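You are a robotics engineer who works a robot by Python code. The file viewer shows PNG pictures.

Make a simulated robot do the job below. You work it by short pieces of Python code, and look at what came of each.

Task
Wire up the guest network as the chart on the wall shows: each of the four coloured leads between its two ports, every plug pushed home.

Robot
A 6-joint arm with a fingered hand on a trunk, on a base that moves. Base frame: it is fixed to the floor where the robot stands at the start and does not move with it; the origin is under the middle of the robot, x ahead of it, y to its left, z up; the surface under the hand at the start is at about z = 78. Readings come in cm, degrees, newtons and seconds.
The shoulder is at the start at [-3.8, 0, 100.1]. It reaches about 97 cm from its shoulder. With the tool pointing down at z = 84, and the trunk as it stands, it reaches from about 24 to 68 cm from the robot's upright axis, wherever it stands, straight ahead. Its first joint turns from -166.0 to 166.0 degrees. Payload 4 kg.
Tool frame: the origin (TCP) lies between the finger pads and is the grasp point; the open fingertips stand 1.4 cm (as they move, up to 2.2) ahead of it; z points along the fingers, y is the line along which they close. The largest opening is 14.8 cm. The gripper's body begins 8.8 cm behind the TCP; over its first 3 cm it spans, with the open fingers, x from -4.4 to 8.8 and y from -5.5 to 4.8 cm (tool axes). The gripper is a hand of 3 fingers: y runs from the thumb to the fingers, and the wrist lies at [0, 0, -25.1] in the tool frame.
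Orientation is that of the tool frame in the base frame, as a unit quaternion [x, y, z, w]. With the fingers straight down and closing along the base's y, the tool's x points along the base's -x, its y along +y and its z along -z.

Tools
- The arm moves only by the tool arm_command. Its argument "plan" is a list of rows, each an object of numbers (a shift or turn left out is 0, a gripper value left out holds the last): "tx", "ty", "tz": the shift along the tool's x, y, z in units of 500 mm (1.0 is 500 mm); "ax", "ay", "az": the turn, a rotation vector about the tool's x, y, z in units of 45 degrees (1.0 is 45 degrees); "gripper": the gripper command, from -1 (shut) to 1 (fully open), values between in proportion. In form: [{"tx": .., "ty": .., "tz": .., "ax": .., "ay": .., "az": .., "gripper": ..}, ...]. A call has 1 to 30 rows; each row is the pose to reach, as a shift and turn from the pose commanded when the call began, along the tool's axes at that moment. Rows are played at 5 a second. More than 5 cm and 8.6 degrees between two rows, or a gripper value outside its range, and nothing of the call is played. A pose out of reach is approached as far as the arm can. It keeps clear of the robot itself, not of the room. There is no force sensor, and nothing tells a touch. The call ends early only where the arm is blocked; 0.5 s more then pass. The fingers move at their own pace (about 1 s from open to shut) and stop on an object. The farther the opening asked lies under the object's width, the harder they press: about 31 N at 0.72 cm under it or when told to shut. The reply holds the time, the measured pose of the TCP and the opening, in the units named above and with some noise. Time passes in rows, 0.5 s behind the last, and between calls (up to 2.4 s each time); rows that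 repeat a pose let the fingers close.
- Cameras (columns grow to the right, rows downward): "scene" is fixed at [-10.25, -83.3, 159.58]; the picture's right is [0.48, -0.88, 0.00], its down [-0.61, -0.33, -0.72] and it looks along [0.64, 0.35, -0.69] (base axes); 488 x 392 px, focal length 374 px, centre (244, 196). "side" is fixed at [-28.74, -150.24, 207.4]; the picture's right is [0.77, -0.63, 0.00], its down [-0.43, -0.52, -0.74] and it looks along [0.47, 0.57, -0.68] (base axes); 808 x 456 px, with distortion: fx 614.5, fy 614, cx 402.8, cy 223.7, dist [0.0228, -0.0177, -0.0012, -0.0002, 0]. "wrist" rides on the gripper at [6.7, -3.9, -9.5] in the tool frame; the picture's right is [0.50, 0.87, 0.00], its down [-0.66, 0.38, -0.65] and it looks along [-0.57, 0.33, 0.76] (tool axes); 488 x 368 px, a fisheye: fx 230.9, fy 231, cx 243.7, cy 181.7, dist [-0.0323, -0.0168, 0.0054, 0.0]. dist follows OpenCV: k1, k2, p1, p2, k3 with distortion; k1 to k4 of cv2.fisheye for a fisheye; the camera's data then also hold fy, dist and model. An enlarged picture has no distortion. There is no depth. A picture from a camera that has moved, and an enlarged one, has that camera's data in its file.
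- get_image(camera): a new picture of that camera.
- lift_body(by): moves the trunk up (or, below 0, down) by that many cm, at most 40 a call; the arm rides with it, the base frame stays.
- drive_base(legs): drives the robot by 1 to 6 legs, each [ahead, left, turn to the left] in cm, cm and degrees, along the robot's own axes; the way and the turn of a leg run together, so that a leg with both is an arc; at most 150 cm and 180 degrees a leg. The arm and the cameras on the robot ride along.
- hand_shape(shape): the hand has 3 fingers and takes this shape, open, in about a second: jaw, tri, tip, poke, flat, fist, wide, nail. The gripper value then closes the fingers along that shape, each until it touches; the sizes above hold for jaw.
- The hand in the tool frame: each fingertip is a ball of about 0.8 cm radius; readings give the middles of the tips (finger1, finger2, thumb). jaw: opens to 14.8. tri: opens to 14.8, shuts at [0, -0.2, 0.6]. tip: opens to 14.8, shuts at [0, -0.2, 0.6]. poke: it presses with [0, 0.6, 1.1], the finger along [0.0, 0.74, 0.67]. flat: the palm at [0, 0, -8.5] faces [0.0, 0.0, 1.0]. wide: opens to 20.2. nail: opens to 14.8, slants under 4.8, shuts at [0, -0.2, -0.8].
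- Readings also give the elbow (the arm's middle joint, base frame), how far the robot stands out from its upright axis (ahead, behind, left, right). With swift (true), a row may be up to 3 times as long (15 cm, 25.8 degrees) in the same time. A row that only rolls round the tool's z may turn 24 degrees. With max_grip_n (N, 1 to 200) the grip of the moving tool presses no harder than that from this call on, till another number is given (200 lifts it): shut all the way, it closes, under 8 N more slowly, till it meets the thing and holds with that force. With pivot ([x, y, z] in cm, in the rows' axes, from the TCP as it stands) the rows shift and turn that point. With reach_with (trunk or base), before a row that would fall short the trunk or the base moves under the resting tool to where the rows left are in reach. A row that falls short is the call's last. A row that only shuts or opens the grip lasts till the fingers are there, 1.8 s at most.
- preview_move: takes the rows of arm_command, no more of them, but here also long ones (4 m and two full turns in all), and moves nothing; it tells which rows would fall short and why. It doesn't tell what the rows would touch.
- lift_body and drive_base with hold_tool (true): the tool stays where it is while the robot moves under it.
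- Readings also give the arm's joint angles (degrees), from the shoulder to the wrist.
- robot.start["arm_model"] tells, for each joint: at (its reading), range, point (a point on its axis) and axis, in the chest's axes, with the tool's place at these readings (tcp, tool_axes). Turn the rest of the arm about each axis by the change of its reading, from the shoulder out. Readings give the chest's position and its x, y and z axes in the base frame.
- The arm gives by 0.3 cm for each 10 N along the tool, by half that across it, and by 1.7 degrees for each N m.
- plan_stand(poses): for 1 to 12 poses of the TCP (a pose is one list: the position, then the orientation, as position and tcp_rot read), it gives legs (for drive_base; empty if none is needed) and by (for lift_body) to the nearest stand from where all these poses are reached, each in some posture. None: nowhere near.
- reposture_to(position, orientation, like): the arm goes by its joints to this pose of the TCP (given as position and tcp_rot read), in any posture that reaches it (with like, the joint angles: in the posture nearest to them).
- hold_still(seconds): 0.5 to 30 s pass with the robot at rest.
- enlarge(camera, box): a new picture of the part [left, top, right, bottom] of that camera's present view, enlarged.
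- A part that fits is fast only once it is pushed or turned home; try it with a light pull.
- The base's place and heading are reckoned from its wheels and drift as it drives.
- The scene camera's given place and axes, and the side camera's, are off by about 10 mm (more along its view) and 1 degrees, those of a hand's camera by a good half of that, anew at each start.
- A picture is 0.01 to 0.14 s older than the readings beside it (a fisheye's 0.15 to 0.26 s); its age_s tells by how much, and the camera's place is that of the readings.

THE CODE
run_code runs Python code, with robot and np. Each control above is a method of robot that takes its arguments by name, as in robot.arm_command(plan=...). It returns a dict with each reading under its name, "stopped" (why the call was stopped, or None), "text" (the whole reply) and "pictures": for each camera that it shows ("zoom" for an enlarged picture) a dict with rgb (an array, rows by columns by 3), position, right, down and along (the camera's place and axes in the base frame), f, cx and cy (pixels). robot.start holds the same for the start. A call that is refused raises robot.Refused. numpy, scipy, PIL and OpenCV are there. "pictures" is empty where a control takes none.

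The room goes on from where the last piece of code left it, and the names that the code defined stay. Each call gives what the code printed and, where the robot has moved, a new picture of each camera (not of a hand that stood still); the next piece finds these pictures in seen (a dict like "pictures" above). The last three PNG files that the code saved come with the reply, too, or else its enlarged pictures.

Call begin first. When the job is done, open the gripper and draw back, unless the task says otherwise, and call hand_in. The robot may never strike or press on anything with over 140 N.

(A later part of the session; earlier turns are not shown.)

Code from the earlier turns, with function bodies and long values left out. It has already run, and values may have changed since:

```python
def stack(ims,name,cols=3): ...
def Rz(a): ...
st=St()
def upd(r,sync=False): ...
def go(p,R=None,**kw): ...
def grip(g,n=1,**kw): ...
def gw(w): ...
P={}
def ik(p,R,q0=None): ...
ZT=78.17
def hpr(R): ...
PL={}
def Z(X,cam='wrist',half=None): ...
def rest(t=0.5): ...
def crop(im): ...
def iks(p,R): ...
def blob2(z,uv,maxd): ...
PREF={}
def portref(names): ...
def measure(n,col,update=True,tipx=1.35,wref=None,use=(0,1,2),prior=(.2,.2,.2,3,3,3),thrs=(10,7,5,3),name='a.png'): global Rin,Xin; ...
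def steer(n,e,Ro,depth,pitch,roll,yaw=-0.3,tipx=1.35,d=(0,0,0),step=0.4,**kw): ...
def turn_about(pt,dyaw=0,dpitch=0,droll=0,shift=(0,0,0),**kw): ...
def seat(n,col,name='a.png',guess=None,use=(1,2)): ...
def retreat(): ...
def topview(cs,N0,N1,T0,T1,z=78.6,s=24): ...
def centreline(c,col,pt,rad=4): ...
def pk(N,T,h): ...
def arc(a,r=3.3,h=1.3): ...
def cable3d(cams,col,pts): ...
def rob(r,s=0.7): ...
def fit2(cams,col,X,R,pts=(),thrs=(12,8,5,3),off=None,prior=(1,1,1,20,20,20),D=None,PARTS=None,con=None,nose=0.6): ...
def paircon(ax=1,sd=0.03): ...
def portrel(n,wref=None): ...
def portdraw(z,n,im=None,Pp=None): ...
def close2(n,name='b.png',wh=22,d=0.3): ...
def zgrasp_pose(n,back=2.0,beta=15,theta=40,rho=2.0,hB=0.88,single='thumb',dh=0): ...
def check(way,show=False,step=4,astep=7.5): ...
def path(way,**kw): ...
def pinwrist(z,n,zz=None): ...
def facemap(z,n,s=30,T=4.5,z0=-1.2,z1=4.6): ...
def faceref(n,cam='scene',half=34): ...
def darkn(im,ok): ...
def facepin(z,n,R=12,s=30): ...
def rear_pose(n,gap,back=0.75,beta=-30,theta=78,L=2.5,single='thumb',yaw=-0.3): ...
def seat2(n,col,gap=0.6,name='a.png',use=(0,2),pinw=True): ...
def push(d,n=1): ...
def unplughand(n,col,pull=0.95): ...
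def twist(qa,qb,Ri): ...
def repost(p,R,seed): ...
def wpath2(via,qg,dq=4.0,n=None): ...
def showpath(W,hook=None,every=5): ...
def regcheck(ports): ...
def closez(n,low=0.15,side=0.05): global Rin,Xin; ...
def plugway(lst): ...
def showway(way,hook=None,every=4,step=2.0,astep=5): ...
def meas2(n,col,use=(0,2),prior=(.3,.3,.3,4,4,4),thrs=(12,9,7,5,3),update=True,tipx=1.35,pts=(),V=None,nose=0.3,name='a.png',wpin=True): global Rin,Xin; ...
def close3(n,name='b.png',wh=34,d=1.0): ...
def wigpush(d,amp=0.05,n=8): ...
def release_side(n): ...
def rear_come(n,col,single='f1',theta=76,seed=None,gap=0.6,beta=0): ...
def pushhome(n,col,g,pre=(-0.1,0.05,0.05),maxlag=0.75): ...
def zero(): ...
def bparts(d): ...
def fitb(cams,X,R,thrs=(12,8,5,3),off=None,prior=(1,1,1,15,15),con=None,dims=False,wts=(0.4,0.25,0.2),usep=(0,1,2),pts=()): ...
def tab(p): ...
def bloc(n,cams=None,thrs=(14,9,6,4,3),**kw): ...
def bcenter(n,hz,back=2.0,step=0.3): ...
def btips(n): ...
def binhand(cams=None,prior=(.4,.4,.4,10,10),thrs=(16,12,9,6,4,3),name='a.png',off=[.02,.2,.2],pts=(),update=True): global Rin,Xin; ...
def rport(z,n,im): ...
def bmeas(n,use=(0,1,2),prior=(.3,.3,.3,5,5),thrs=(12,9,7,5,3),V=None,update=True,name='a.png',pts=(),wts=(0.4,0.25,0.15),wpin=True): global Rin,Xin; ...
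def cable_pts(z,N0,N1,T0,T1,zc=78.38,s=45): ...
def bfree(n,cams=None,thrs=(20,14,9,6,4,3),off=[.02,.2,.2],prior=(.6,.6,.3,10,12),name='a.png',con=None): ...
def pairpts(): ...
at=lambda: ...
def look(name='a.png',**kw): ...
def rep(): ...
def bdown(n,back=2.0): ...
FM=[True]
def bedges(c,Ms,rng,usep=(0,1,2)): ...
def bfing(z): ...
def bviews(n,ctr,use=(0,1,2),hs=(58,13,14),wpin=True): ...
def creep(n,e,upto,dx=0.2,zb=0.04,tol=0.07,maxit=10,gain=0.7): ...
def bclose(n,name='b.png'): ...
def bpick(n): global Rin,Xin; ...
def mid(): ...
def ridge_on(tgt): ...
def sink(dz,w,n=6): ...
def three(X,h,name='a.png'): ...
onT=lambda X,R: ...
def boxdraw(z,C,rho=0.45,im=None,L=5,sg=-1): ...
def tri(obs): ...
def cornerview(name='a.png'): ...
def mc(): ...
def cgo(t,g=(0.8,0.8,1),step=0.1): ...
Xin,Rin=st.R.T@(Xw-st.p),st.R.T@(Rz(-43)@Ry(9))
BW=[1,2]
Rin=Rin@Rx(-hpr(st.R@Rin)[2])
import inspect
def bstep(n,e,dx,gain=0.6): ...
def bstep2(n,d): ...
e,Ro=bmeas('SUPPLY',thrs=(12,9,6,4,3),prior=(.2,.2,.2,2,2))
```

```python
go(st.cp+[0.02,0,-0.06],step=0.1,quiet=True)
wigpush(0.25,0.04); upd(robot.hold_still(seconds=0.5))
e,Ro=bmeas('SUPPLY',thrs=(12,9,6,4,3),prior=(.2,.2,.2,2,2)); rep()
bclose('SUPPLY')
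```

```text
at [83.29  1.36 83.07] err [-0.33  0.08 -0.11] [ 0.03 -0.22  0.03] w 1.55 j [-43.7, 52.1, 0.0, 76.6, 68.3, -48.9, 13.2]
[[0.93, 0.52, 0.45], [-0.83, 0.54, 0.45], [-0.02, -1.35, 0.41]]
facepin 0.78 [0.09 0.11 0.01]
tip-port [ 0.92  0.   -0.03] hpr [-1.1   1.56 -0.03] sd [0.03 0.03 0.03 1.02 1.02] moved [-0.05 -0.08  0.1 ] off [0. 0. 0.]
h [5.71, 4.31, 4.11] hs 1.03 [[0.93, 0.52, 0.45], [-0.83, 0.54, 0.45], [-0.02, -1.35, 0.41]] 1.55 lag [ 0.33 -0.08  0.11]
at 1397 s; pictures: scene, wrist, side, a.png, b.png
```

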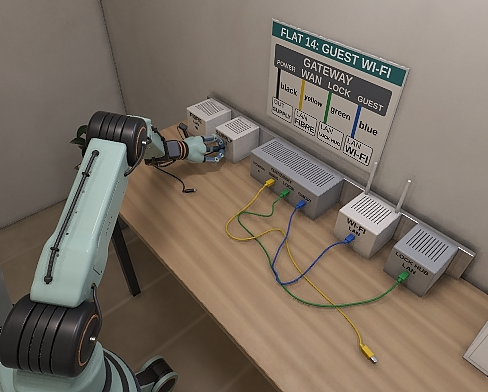

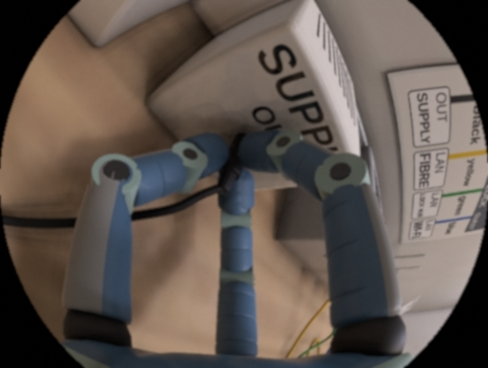

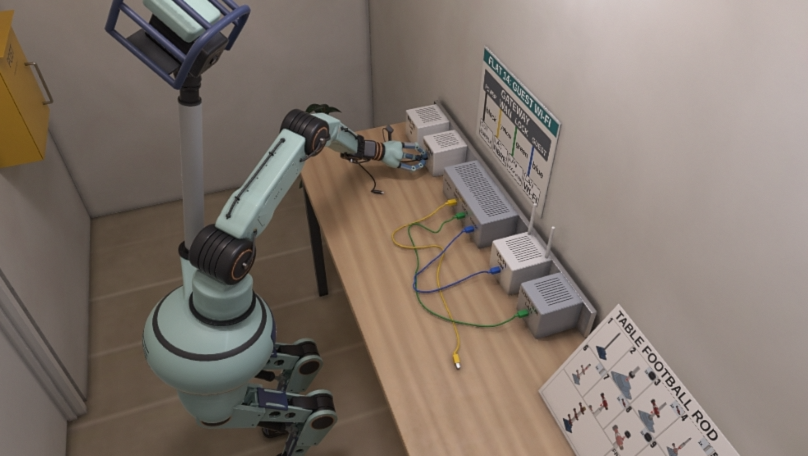

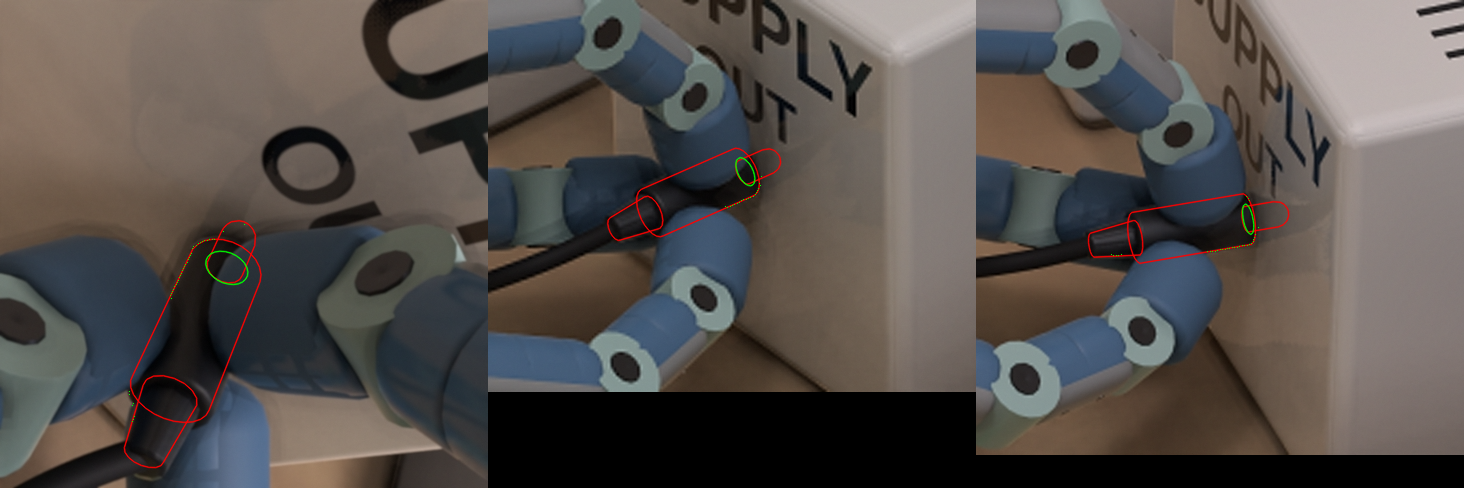

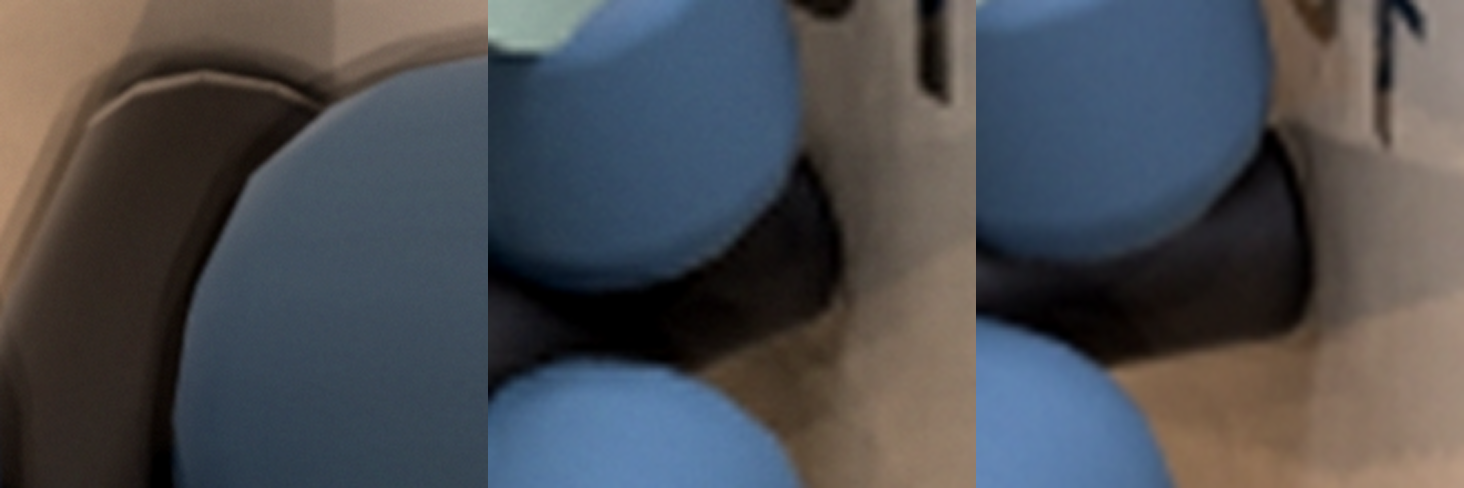

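```python
wigpush(0.25,0.03); upd(robot.hold_still(seconds=0.5))
e,Ro=bmeas('SUPPLY',thrs=(12,9,6,4,3),prior=(.2,.2,.2,2,2)); rep()
lag=(st.cp-st.p)[0]
e,Ro=bstep2('SUPPLY',[-lag-0.05,0,0])
bclose('SUPPLY')
```

```text
at [83.41  1.2  83.15] err [-0.46 -0.08 -0.03] [-0.03 -0.21  0.13] w 1.49 j [-43.6, 52.2, 0.0, 76.6, 68.1, -48.8, 13.3]
[[0.93, 0.52, 0.45], [-0.83, 0.54, 0.45], [-0.02, -1.35, 0.41]]
facepin 0.81 [ 0.12  0.23 -0.04]
tip-port [ 0.99  0.   -0.05] hpr [-0.95  1.74 -0.03] sd [0.03 0.03 0.03 0.95 0.92] moved [-0.07  0.16 -0.1 ] off [0. 0. 0.]
h [5.79, 4.39, 4.19] hs 1.03 [[0.93, 0.52, 0.45], [-0.83, 0.54, 0.45], [-0.02, -1.35, 0.41]] 1.55 lag [0.44 0.08 0.03]
facepin 0.77 [ 0.21  0.37 -0.03]
tip-port [ 0.97 -0.01 -0.04] hpr [-0.66  1.03  0.1 ] sd [0.03 0.03 0.03 1.04 1.02] moved [0.12 0.02 0.09] off [0.01 0.   0.  ]
h [5.8, 4.3, 4.1] hs 1.03 [[1.1, 0.53, 0.56], [-0.83, 0.54, 0.45], [-0.02, -1.35, 0.41]] 1.53 lag [0.09 0.12 0.12]
at 1402 s; pictures: scene, wrist, side, a.png, b.png
```

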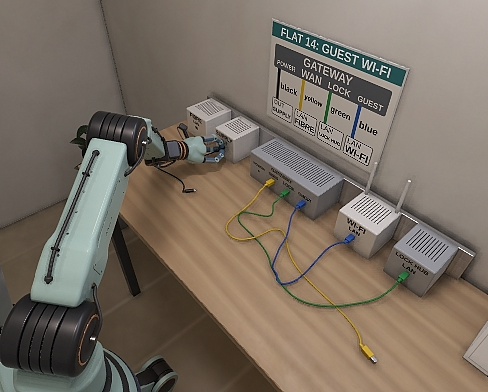

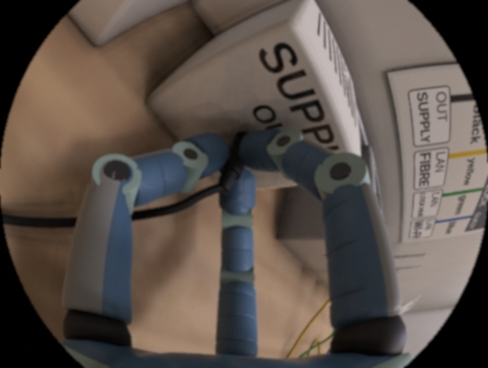

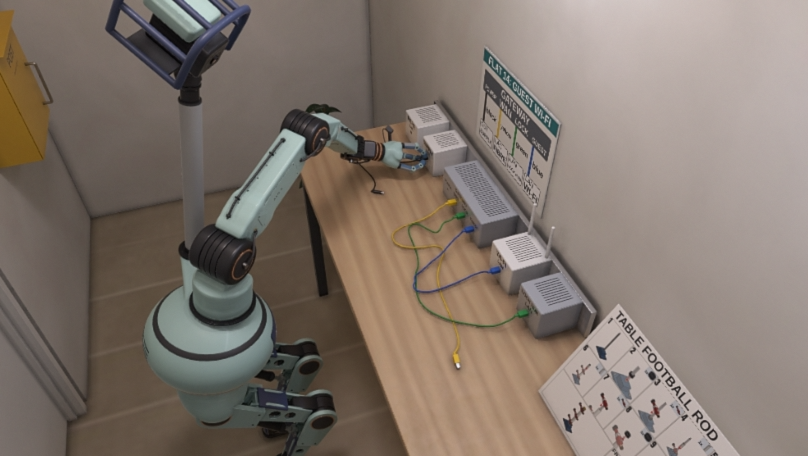

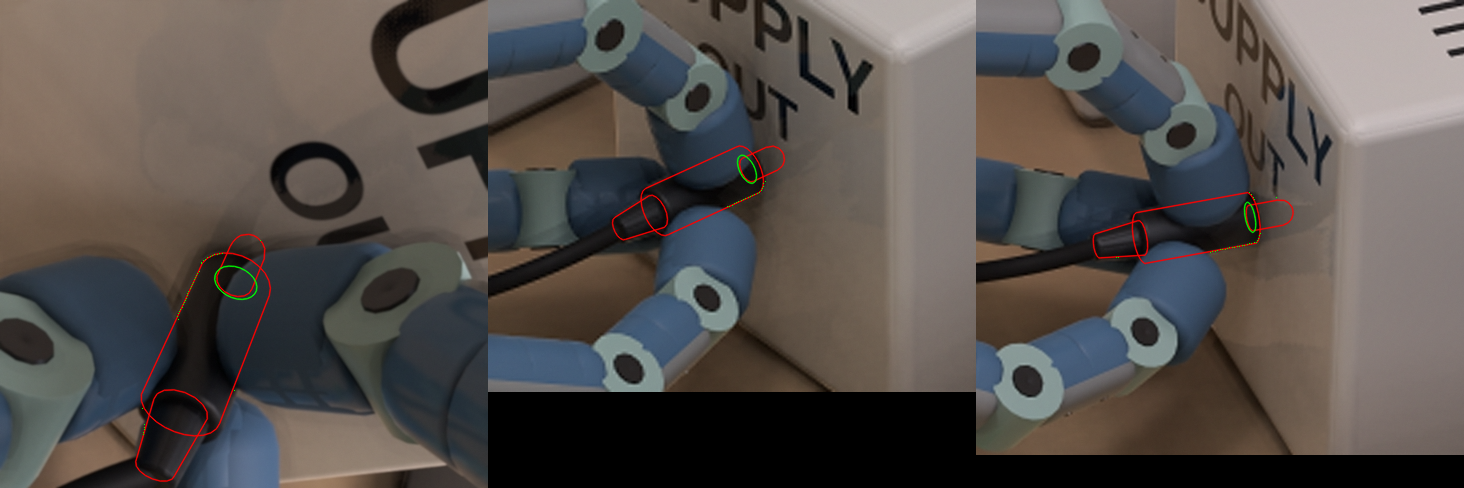

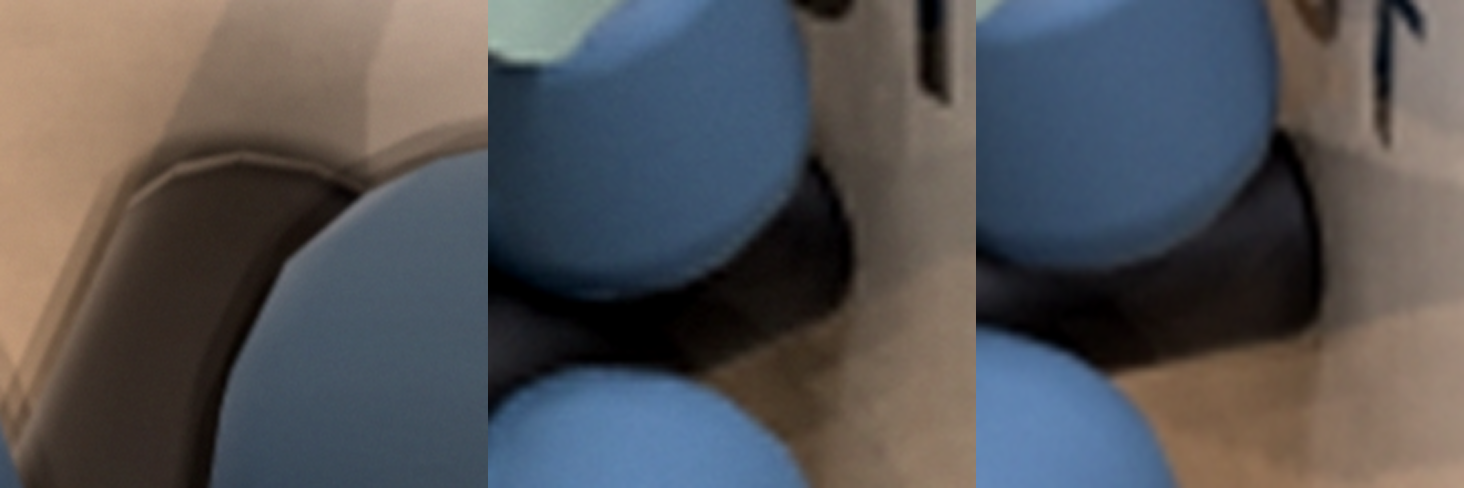

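```python
e,Ro=bstep2('SUPPLY',[-0.22,0,0])
zero()
grip(gw(2.8),5,max_grip_n=4); rep()
e2,Ro2=bmeas('SUPPLY',thrs=(12,9,6,4,3),prior=(.2,.2,.2,2,2),update=False)
```

```text
facepin 0.80 [ 0.21  0.38 -0.03]
tip-port [ 0.97 -0.02 -0.03] hpr [0.04 0.79 0.07] sd [0.03 0.03 0.03 1.03 0.98] moved [ 0.09 -0.01  0.1 ] off [0. 0. 0.]
h [5.78, 4.24, 4.02] hs 1.08 [[1.08, 0.59, 0.44], [-0.88, 0.63, 0.4], [-0.02, -1.35, 0.41]] 1.47 lag [-0.05  0.12  0.2 ]
grip 2.95 [[1.99, 1.06, 0.61], [-1.79, 1.14, 0.5], [0.0, -2.18, 0.59]] None
h [6.67, 3.71, 3.6] hs 1.89 [[1.99, 1.06, 0.61], [-1.79, 1.14, 0.5], [0.0, -2.18, 0.59]] 2.95 lag [ 0.22  0.06 -0.  ]
facepin 0.74 [0.18 0.21 0.05]
tip-port [0.93 0.   0.  ] hpr [ 0.36 -1.18  0.01] sd [0.03 0.03 0.02 0.46 0.44] moved [ 0.16 -0.02  0.03] off [0.02 0.01 0.  ]
at 1405 s; pictures: scene, wrist, side, a.png
```

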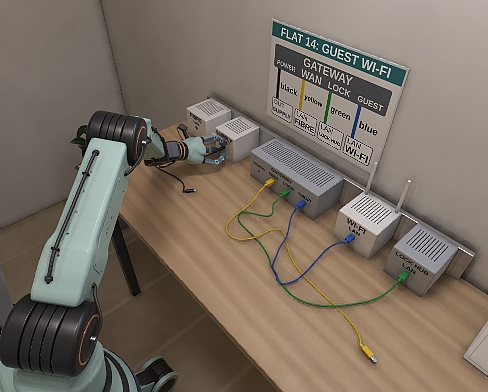

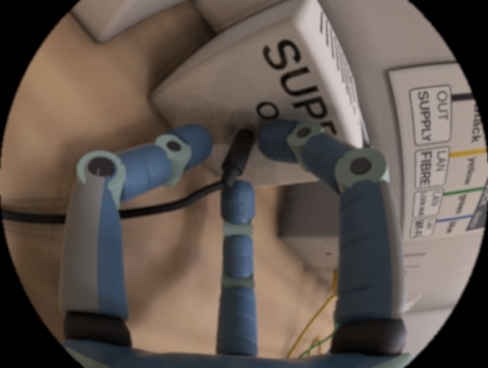

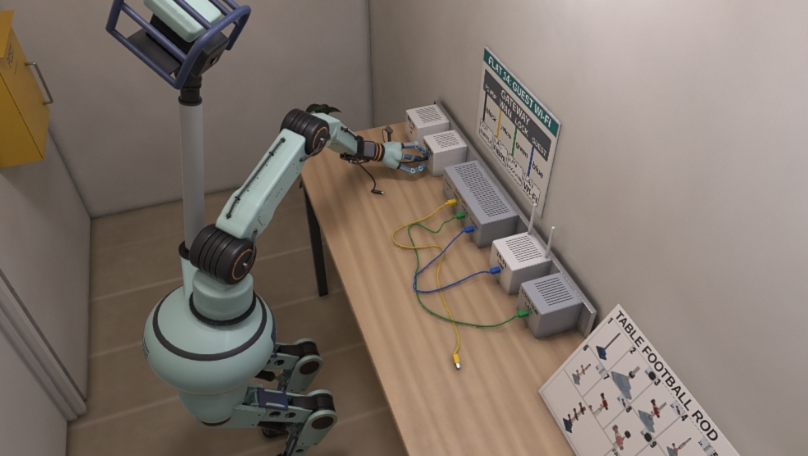

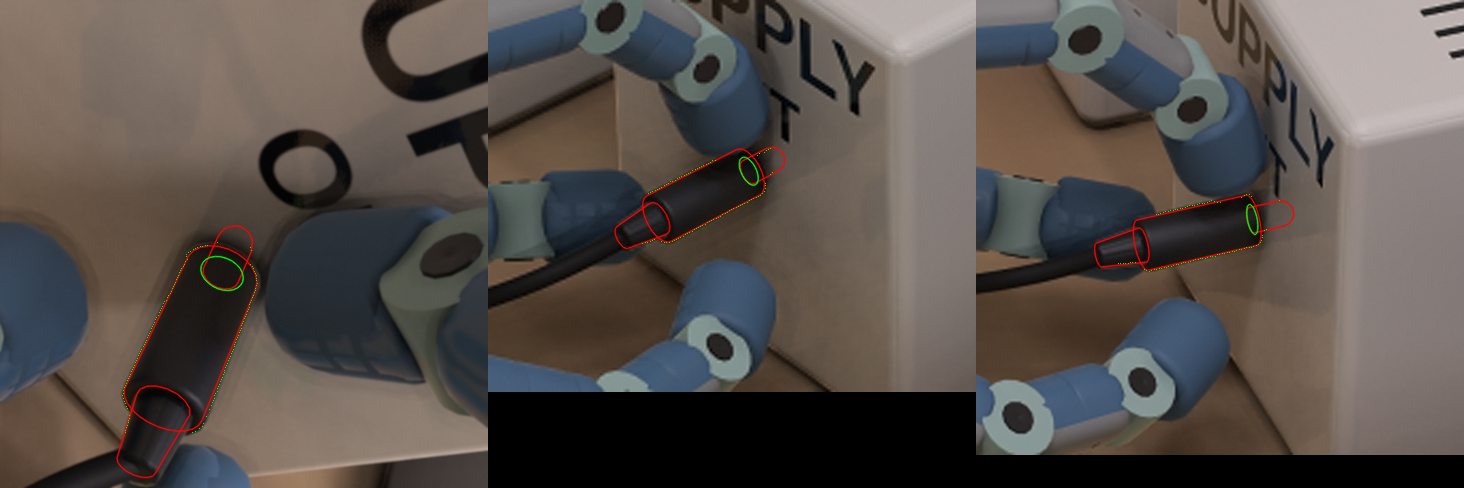

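```python
path([(st.cp+[-0.7,0,1.0],st.cR),(st.cp+[-1.5,0,3],st.cR),(st.cp+[-4,0,7],st.cR),(st.cp+[-7,0,12],st.cR)],step=0.8)
def bseat(n,use=(1,2),name='a.png'):
    V=bviews(n,P[n]-[1.2,0,0],use)
    Xo,Ro,ims=fitb(V,P[n].copy(),np.eye(3),thrs=(12,9,7,5,3),off=[z['sd'] for z in V],prior=(.3,.1,.1,3,3),wts=(0.4,0.25,0.15))
    print(n,'body front - face',Xo-P[n],'hpr',hpr(Ro),'sd',fitb.sd)
    stack([crop(i) for i in ims]+[crop(z['rgb']) for z in V],name)
bseat('SUPPLY')
```

```text
at [76.21  1.06 94.97] err [-0.02 -0.21 -0.02] [-0.03  0.15 -0.03] w 2.95 j [-50.4, 34.6, 0.0, 91.2, 76.0, -53.1, 7.5]
SUPPLY body front - face [ 0.01 -0.02  0.02] hpr [-0.19 -2.25  0.  ] sd [0.05 0.07 0.06 1.7  1.97]
at 1410 s; pictures: scene, wrist, side, a.png
```

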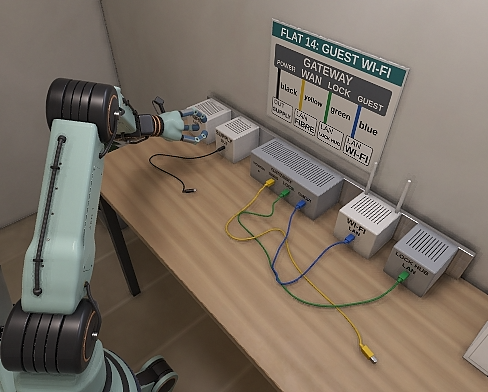

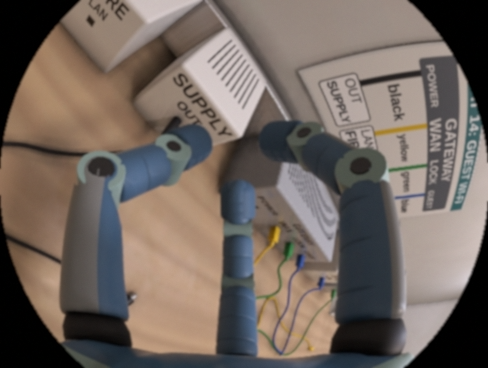

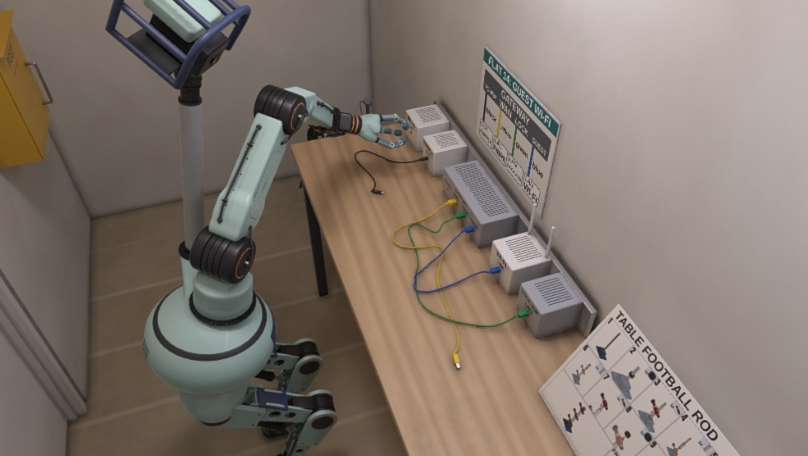

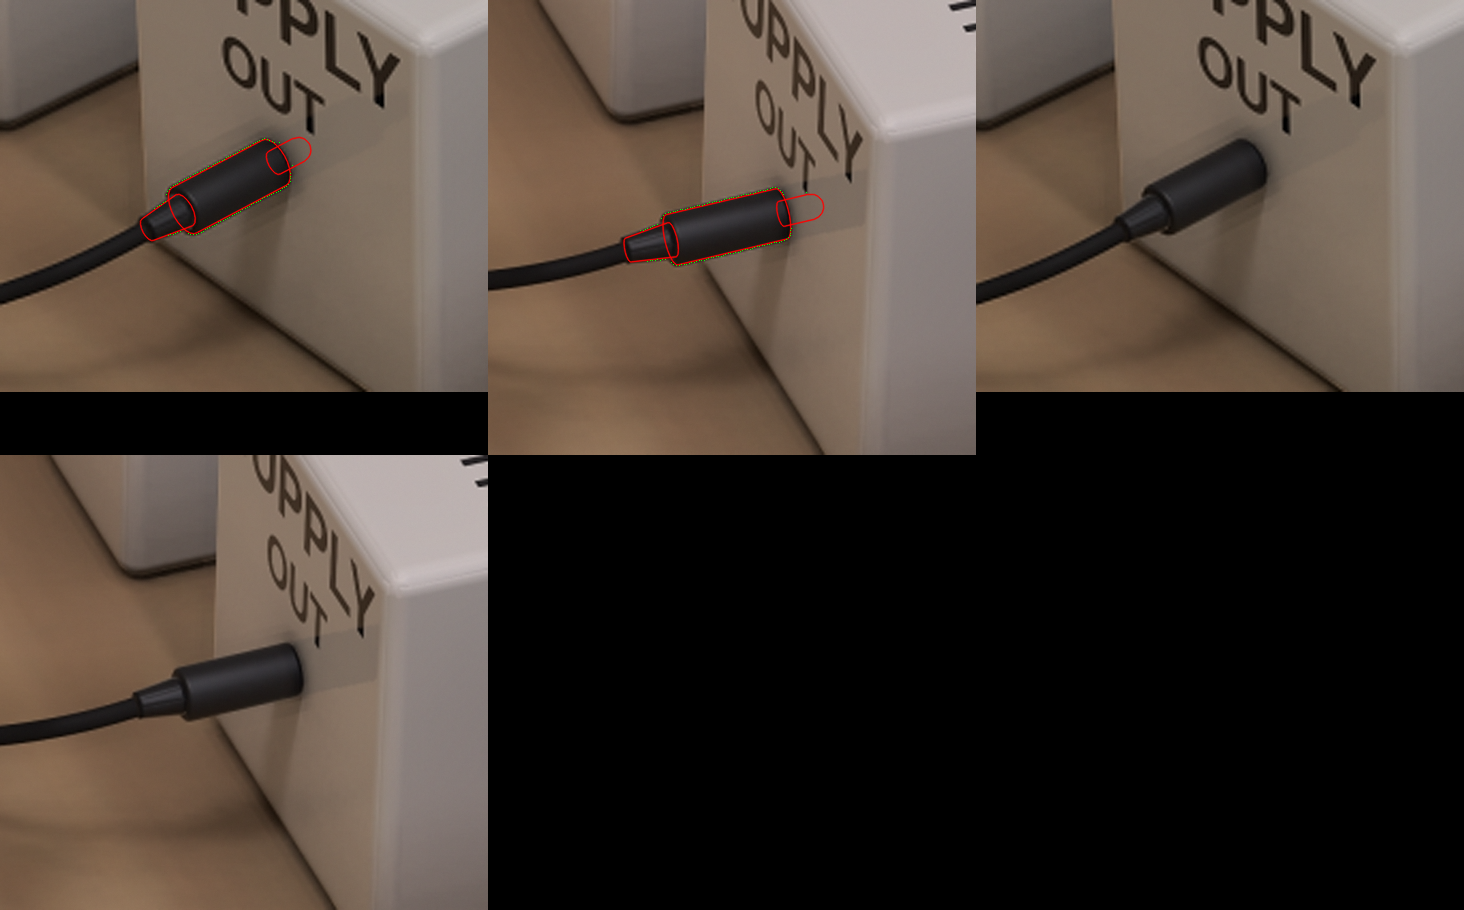

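```python
cs=Z([70,0,78.5],'scene',110); cs['position']=cs['position']+PREF['SUPPLY','scene']
im=topview(cs,52,90,-22,24,z=78.6,s=20)
z1=Z([66,-8,78.6],'scene',16); z2=Z([66,-8,78.6],'side',18)
from PIL import Image
Image.fromarray(im).save('a.png'); stack([z1['rgb'],z2['rgb']],'b.png')
```

```text
at 1410 s; pictures: a.png, b.png
```

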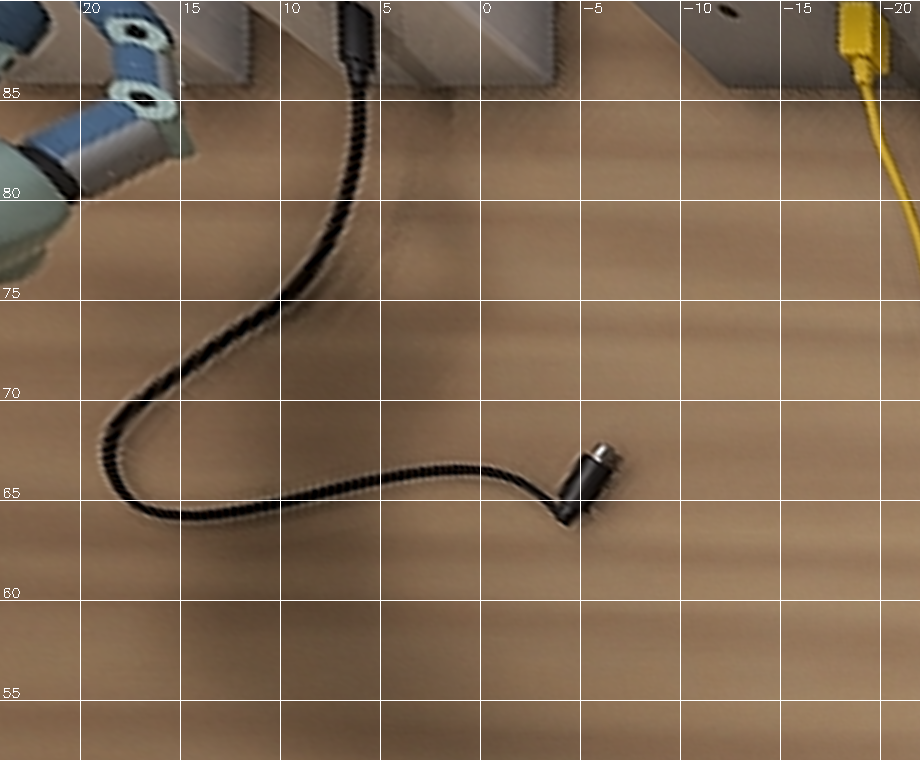

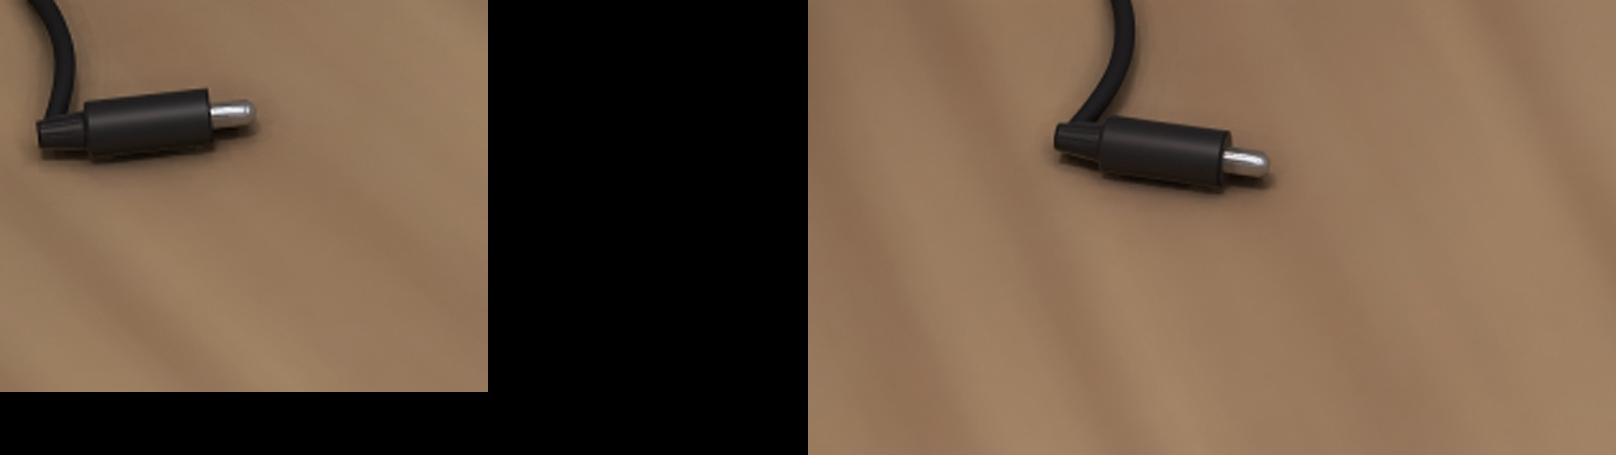

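```python
FM[0]=False; BW[:]=[0.6,5]
n='k2'; PL[n]=(np.array([66.9,-5.8,ZT+0.55]),Rz(-30))
for z in (z1,z2): z['position']=z['position']+PREF['SUPPLY',z['cam']]
ims=bloc(n,cams=[z1,z2],thrs=(24,18,14,9,6,4,3))
stack(ims,'a.png')
KW=dict(beta=0,theta=48,hB=1.0,back=1.8,single='f1')
p,R=zgrasp_pose(n,**KW)
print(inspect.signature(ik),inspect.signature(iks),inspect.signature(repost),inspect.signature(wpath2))
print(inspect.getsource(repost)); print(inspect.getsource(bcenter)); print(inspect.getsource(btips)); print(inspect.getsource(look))
print(st.r['joints'] if 'joints' in st.r else st.r.keys())
print(ik(p,R,[-48,51,0,67,119,-72,2]))
print(ik(p+[0,0,8],R,[-48,51,0,67,119,-72,2]))
```

```text
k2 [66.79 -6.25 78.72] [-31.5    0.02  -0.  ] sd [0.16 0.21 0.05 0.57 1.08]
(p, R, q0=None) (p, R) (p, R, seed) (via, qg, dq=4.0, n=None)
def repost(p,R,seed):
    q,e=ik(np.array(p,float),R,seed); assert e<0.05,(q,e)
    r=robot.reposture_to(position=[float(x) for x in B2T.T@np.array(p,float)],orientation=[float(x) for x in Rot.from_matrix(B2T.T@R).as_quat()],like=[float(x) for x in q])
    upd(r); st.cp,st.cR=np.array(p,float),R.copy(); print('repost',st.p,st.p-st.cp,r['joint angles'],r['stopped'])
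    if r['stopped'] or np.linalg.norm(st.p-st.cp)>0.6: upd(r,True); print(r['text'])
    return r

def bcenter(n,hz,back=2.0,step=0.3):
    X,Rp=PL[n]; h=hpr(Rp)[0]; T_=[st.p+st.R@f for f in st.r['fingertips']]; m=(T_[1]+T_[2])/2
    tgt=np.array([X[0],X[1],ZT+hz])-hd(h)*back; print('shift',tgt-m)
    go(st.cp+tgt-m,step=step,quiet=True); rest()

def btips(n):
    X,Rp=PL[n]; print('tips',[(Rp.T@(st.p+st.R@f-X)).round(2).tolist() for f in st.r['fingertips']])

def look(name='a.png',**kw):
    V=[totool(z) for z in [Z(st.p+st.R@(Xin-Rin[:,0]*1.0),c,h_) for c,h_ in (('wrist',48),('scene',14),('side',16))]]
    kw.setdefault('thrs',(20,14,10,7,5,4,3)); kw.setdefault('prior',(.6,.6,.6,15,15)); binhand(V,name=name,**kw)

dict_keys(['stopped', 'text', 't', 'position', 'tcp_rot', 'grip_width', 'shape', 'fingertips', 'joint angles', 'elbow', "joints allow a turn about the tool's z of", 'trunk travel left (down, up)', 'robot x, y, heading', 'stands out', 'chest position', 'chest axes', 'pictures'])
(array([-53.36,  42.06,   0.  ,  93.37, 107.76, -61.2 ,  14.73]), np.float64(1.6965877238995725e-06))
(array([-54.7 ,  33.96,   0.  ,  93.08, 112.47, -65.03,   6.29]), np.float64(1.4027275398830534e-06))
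at 1410 s; pictures: a.png
```

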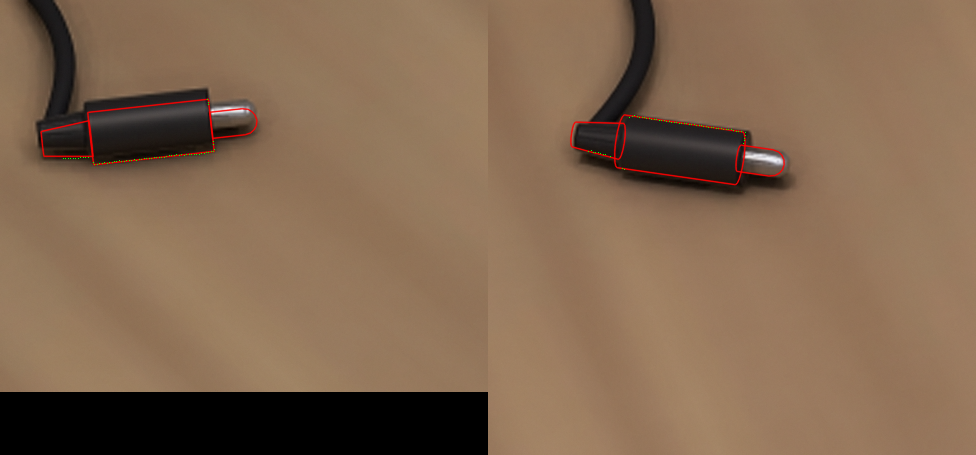

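```python
path([(p+[0,0,12],R),(p+[0,0,3.5],R)],step=2.5,astep=6)
grip(gw(2.1),3); rest()
ims=bloc(n,thrs=(24,18,14,9,6,4,3)); btips(n); stack(ims,'a.png')
```

```text
at [65.15 -5.5  83.56] err [-0.14 -0.17 -0.05] [-0.22  0.6  -0.12] w 2.95 j [-54.0, 38.4, 0.0, 93.4, 110.5, -63.0, 10.5]
grip 1.94 [[1.65, 0.91, 0.56], [-1.61, 0.85, 0.57], [0.0, -1.93, 0.57]] None
rest [65.13 -5.5  83.61] fk [65.03 -5.6  83.61] cmd [65.29 -5.33 83.61]
k2 [66.79 -6.25 78.72] [-31.5   0.   -0. ] sd [ 1.    1.    0.05  0.57 15.  ]
tips [[-0.13, -0.18, 5.9], [-2.05, -1.78, 3.8], [-2.04, 1.44, 3.78]]
at 1414 s; pictures: scene, wrist, side, a.png
```

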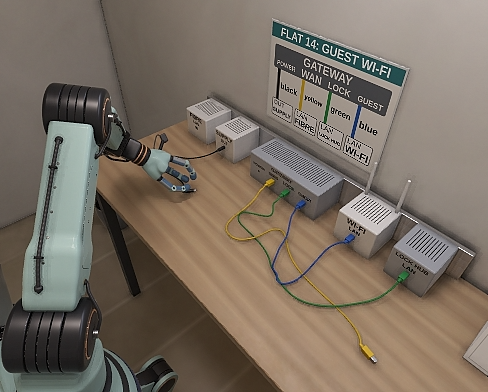

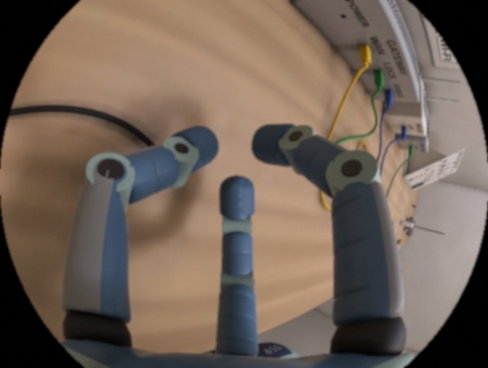

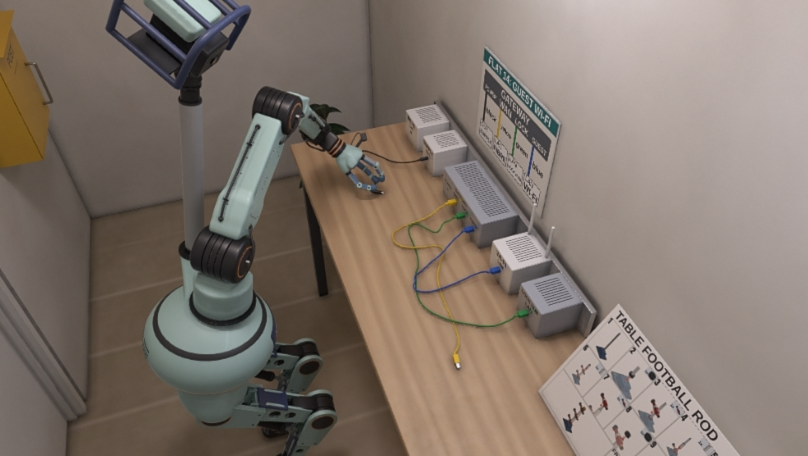

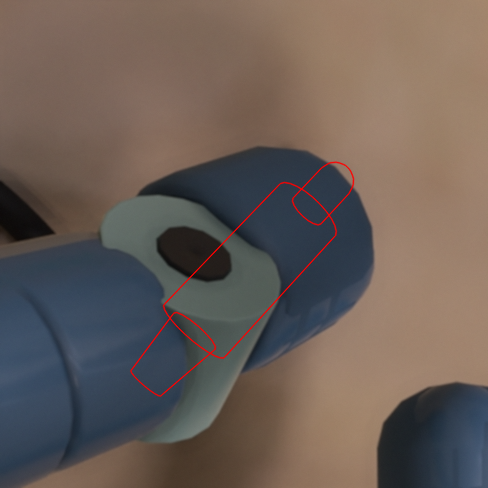

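```python
bcenter(n,1.9,back=1.8)
ims=bloc(n,thrs=(24,18,14,9,6,4,3)); btips(n)
bcenter(n,1.5,back=1.8)
ims+=bloc(n,thrs=(24,18,14,9,6,4,3)); btips(n)
ims.append(crop(Z(PL[n][0]-PL[n][1][:,0]*1.8,'scene',14)['rgb']))
stack(ims,'a.png')
```

```text
shift [ 0.3   0.02 -2.44]
rest [65.37 -5.28 81.25] fk [65.41 -5.44 81.25] cmd [65.59 -5.31 81.17]
k2 [66.74 -5.69 78.72] [-31.93  -0.02  -0.  ] sd [0.03 0.04 0.05 0.57 0.49]
tips [[0.3, -0.32, 3.55], [-1.61, -1.93, 1.45], [-1.62, 1.28, 1.42]]
shift [ 0.01  0.37 -0.48]
rest [65.45 -5.15 80.75] fk [65.39 -5.16 80.75] cmd [65.61 -4.94 80.68]
k2 [66.65 -5.7  78.71] [-31.85  -0.02  -0.  ] sd [0.03 0.04 0.05 0.57 0.45]
tips [[0.38, -0.11, 3.05], [-1.53, -1.72, 0.96], [-1.55, 1.5, 0.93]]
at 1418 s; pictures: scene, wrist, side, a.png
```

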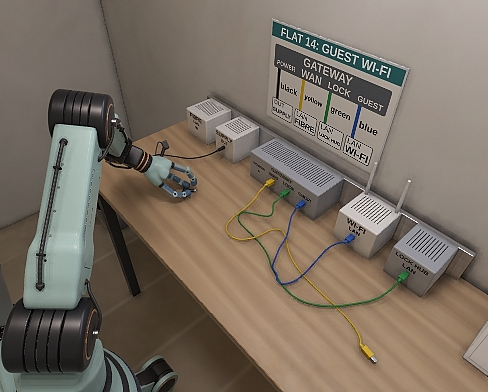

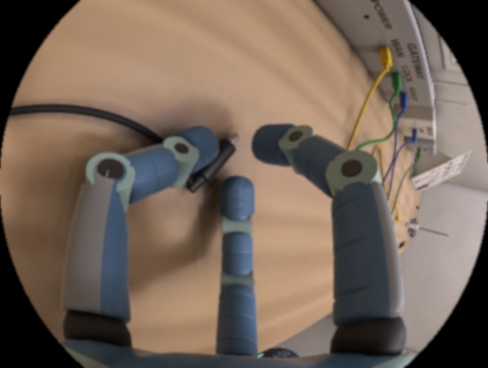

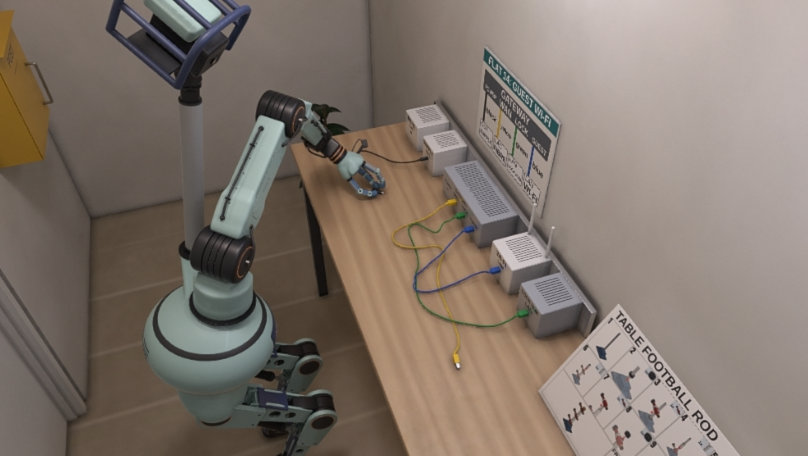

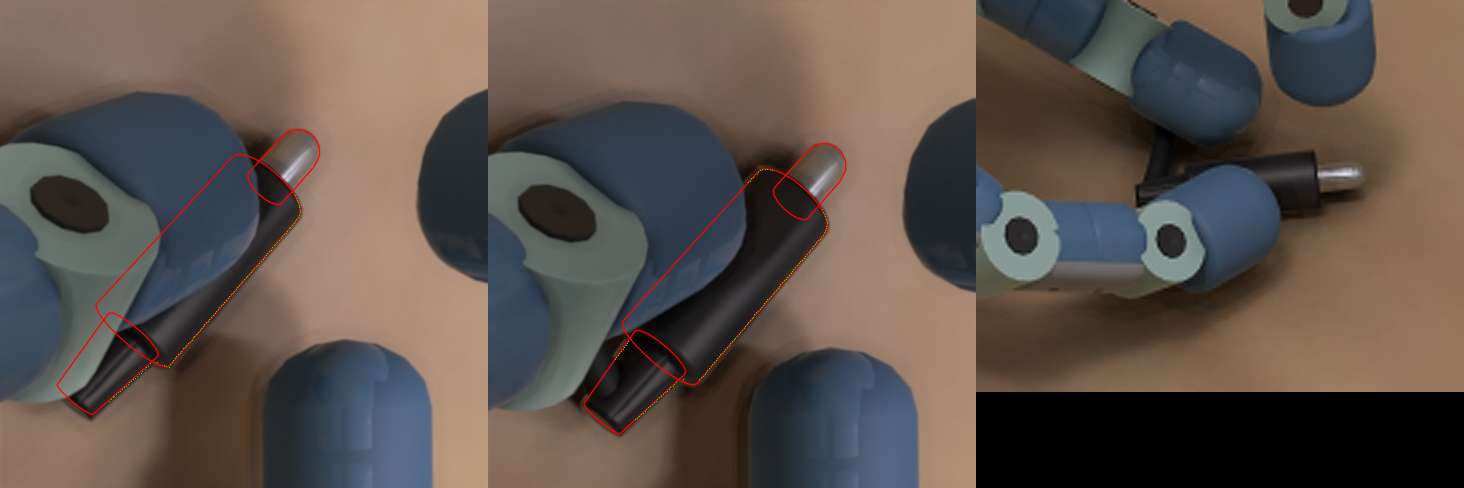

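```python
ims=bdown(n,1.8)
ims.append(crop(Z(PL[n][0]-PL[n][1][:,0]*1.8,'scene',14)['rgb']))
stack(ims,'a.png')
```

```text
shift [-0.16  0.23  0.02]
rest [65.13 -4.91 80.75] fk [65.16 -4.98 80.71] cmd [65.44 -4.71 80.7 ]
k2 [66.66 -5.88 78.71] [-31.71  -0.02  -0.  ] sd [0.03 0.04 0.05 0.57 0.45]
shift [ 0.17 -0.19 -0.48]
rest [65.39 -5.13 80.23] fk [65.33 -5.15 80.38] cmd [65.61 -4.9  80.22]
k2 [66.61 -5.69 78.72] [-31.45   0.    -0.  ] sd [0.03 0.04 0.05 0.57 0.47]
tips [[0.35, -0.11, 2.52], [-1.57, -1.7, 0.42], [-1.56, 1.51, 0.4]]
grip 1.65 [[1.37, 0.83, 0.56], [-1.61, 0.82, 0.61], [0.04, -1.58, 0.58]] None
h [2.65, 0.61, 0.78] hs 1.45 [[1.52, 0.82, 0.54], [-1.61, 0.82, 0.61], [0.01, -1.58, 0.55]] 1.75 lag [ 0.15  0.1  -0.19]
k2 [66.83 -5.7  78.72] [-31.19   0.03  -0.  ] sd [0.03 0.05 0.05 0.57 0.55]
tips [[-0.17, 0.01, 2.1], [-1.95, -1.55, 0.06], [-1.84, 1.34, 0.23]]
at 1425 s; pictures: scene, wrist, side, a.png
```

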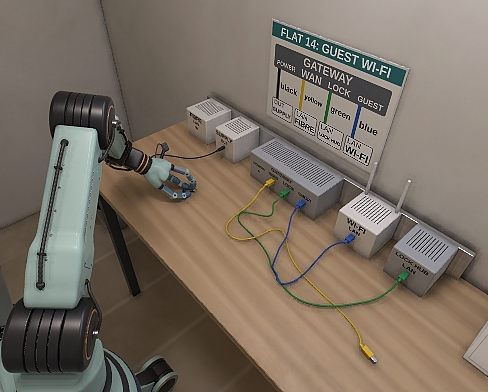

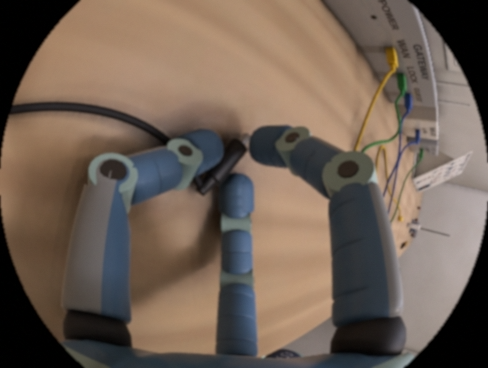

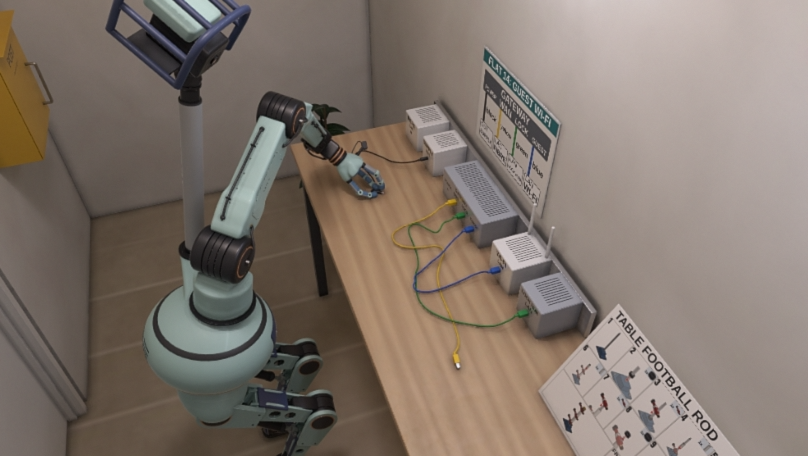

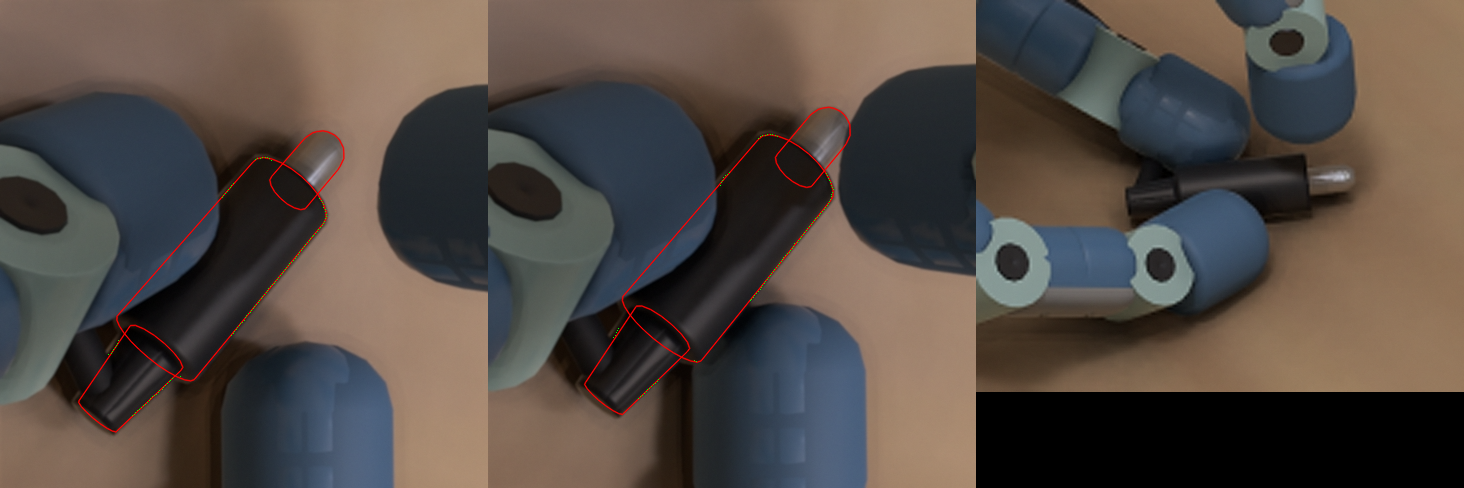

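```python
bpick(n)
BW[:]=[1,2]; look()
print(hpr(st.R@Rin), st.p+st.R@Xin)
```

```text
grip 1.17 [[0.86, 0.52, 0.36], [-1.14, 0.63, 0.48], [-0.03, -1.33, 0.57]] None
grip 0.95 [[1.09, 0.58, 0.56], [-1.13, 0.83, 0.6], [-0.03, -1.33, 0.57]] None
grip 0.89 [[0.4, 0.21, 0.21], [-0.8, 0.85, 0.5], [0.0, -1.19, 0.48]] None
h [1.88, 1.16, 0.92] hs 1.10 [[0.4, 0.21, 0.21], [-0.8, 0.85, 0.5], [0.0, -1.19, 0.48]] 0.89 lag [ 0.1   0.18 -0.22]
tips [[-1.19, -0.05, 1.33], [-1.47, -1.21, 0.61], [-1.68, 0.96, 0.37]]
h [3.61, 2.44, 2.36] hs 0.87 [[0.96, 0.55, 0.61], [-0.84, 0.47, 0.59], [-0.05, -1.09, 0.6]] 0.55 lag [ 0.24  0.19 -0.13]
in hand [0.41 0.28 2.13] world [66.59 -5.81 80.3 ] [-32.14   3.31   0.12] sd [0.18 0.18 0.33 9.94 5.49] off [[-0.0, -0.0, -0.0], [0.01, -0.0, -0.01], [0.0, 0.0, 0.0]]
 tips [[-0.79, 0.05, 1.43], [-1.81, -0.8, 0.21], [-1.88, 0.94, 0.11]]
[-32.14   3.31   0.12] [66.59 -5.81 80.3 ]
at 1431 s; pictures: scene, wrist, side, a.png
```

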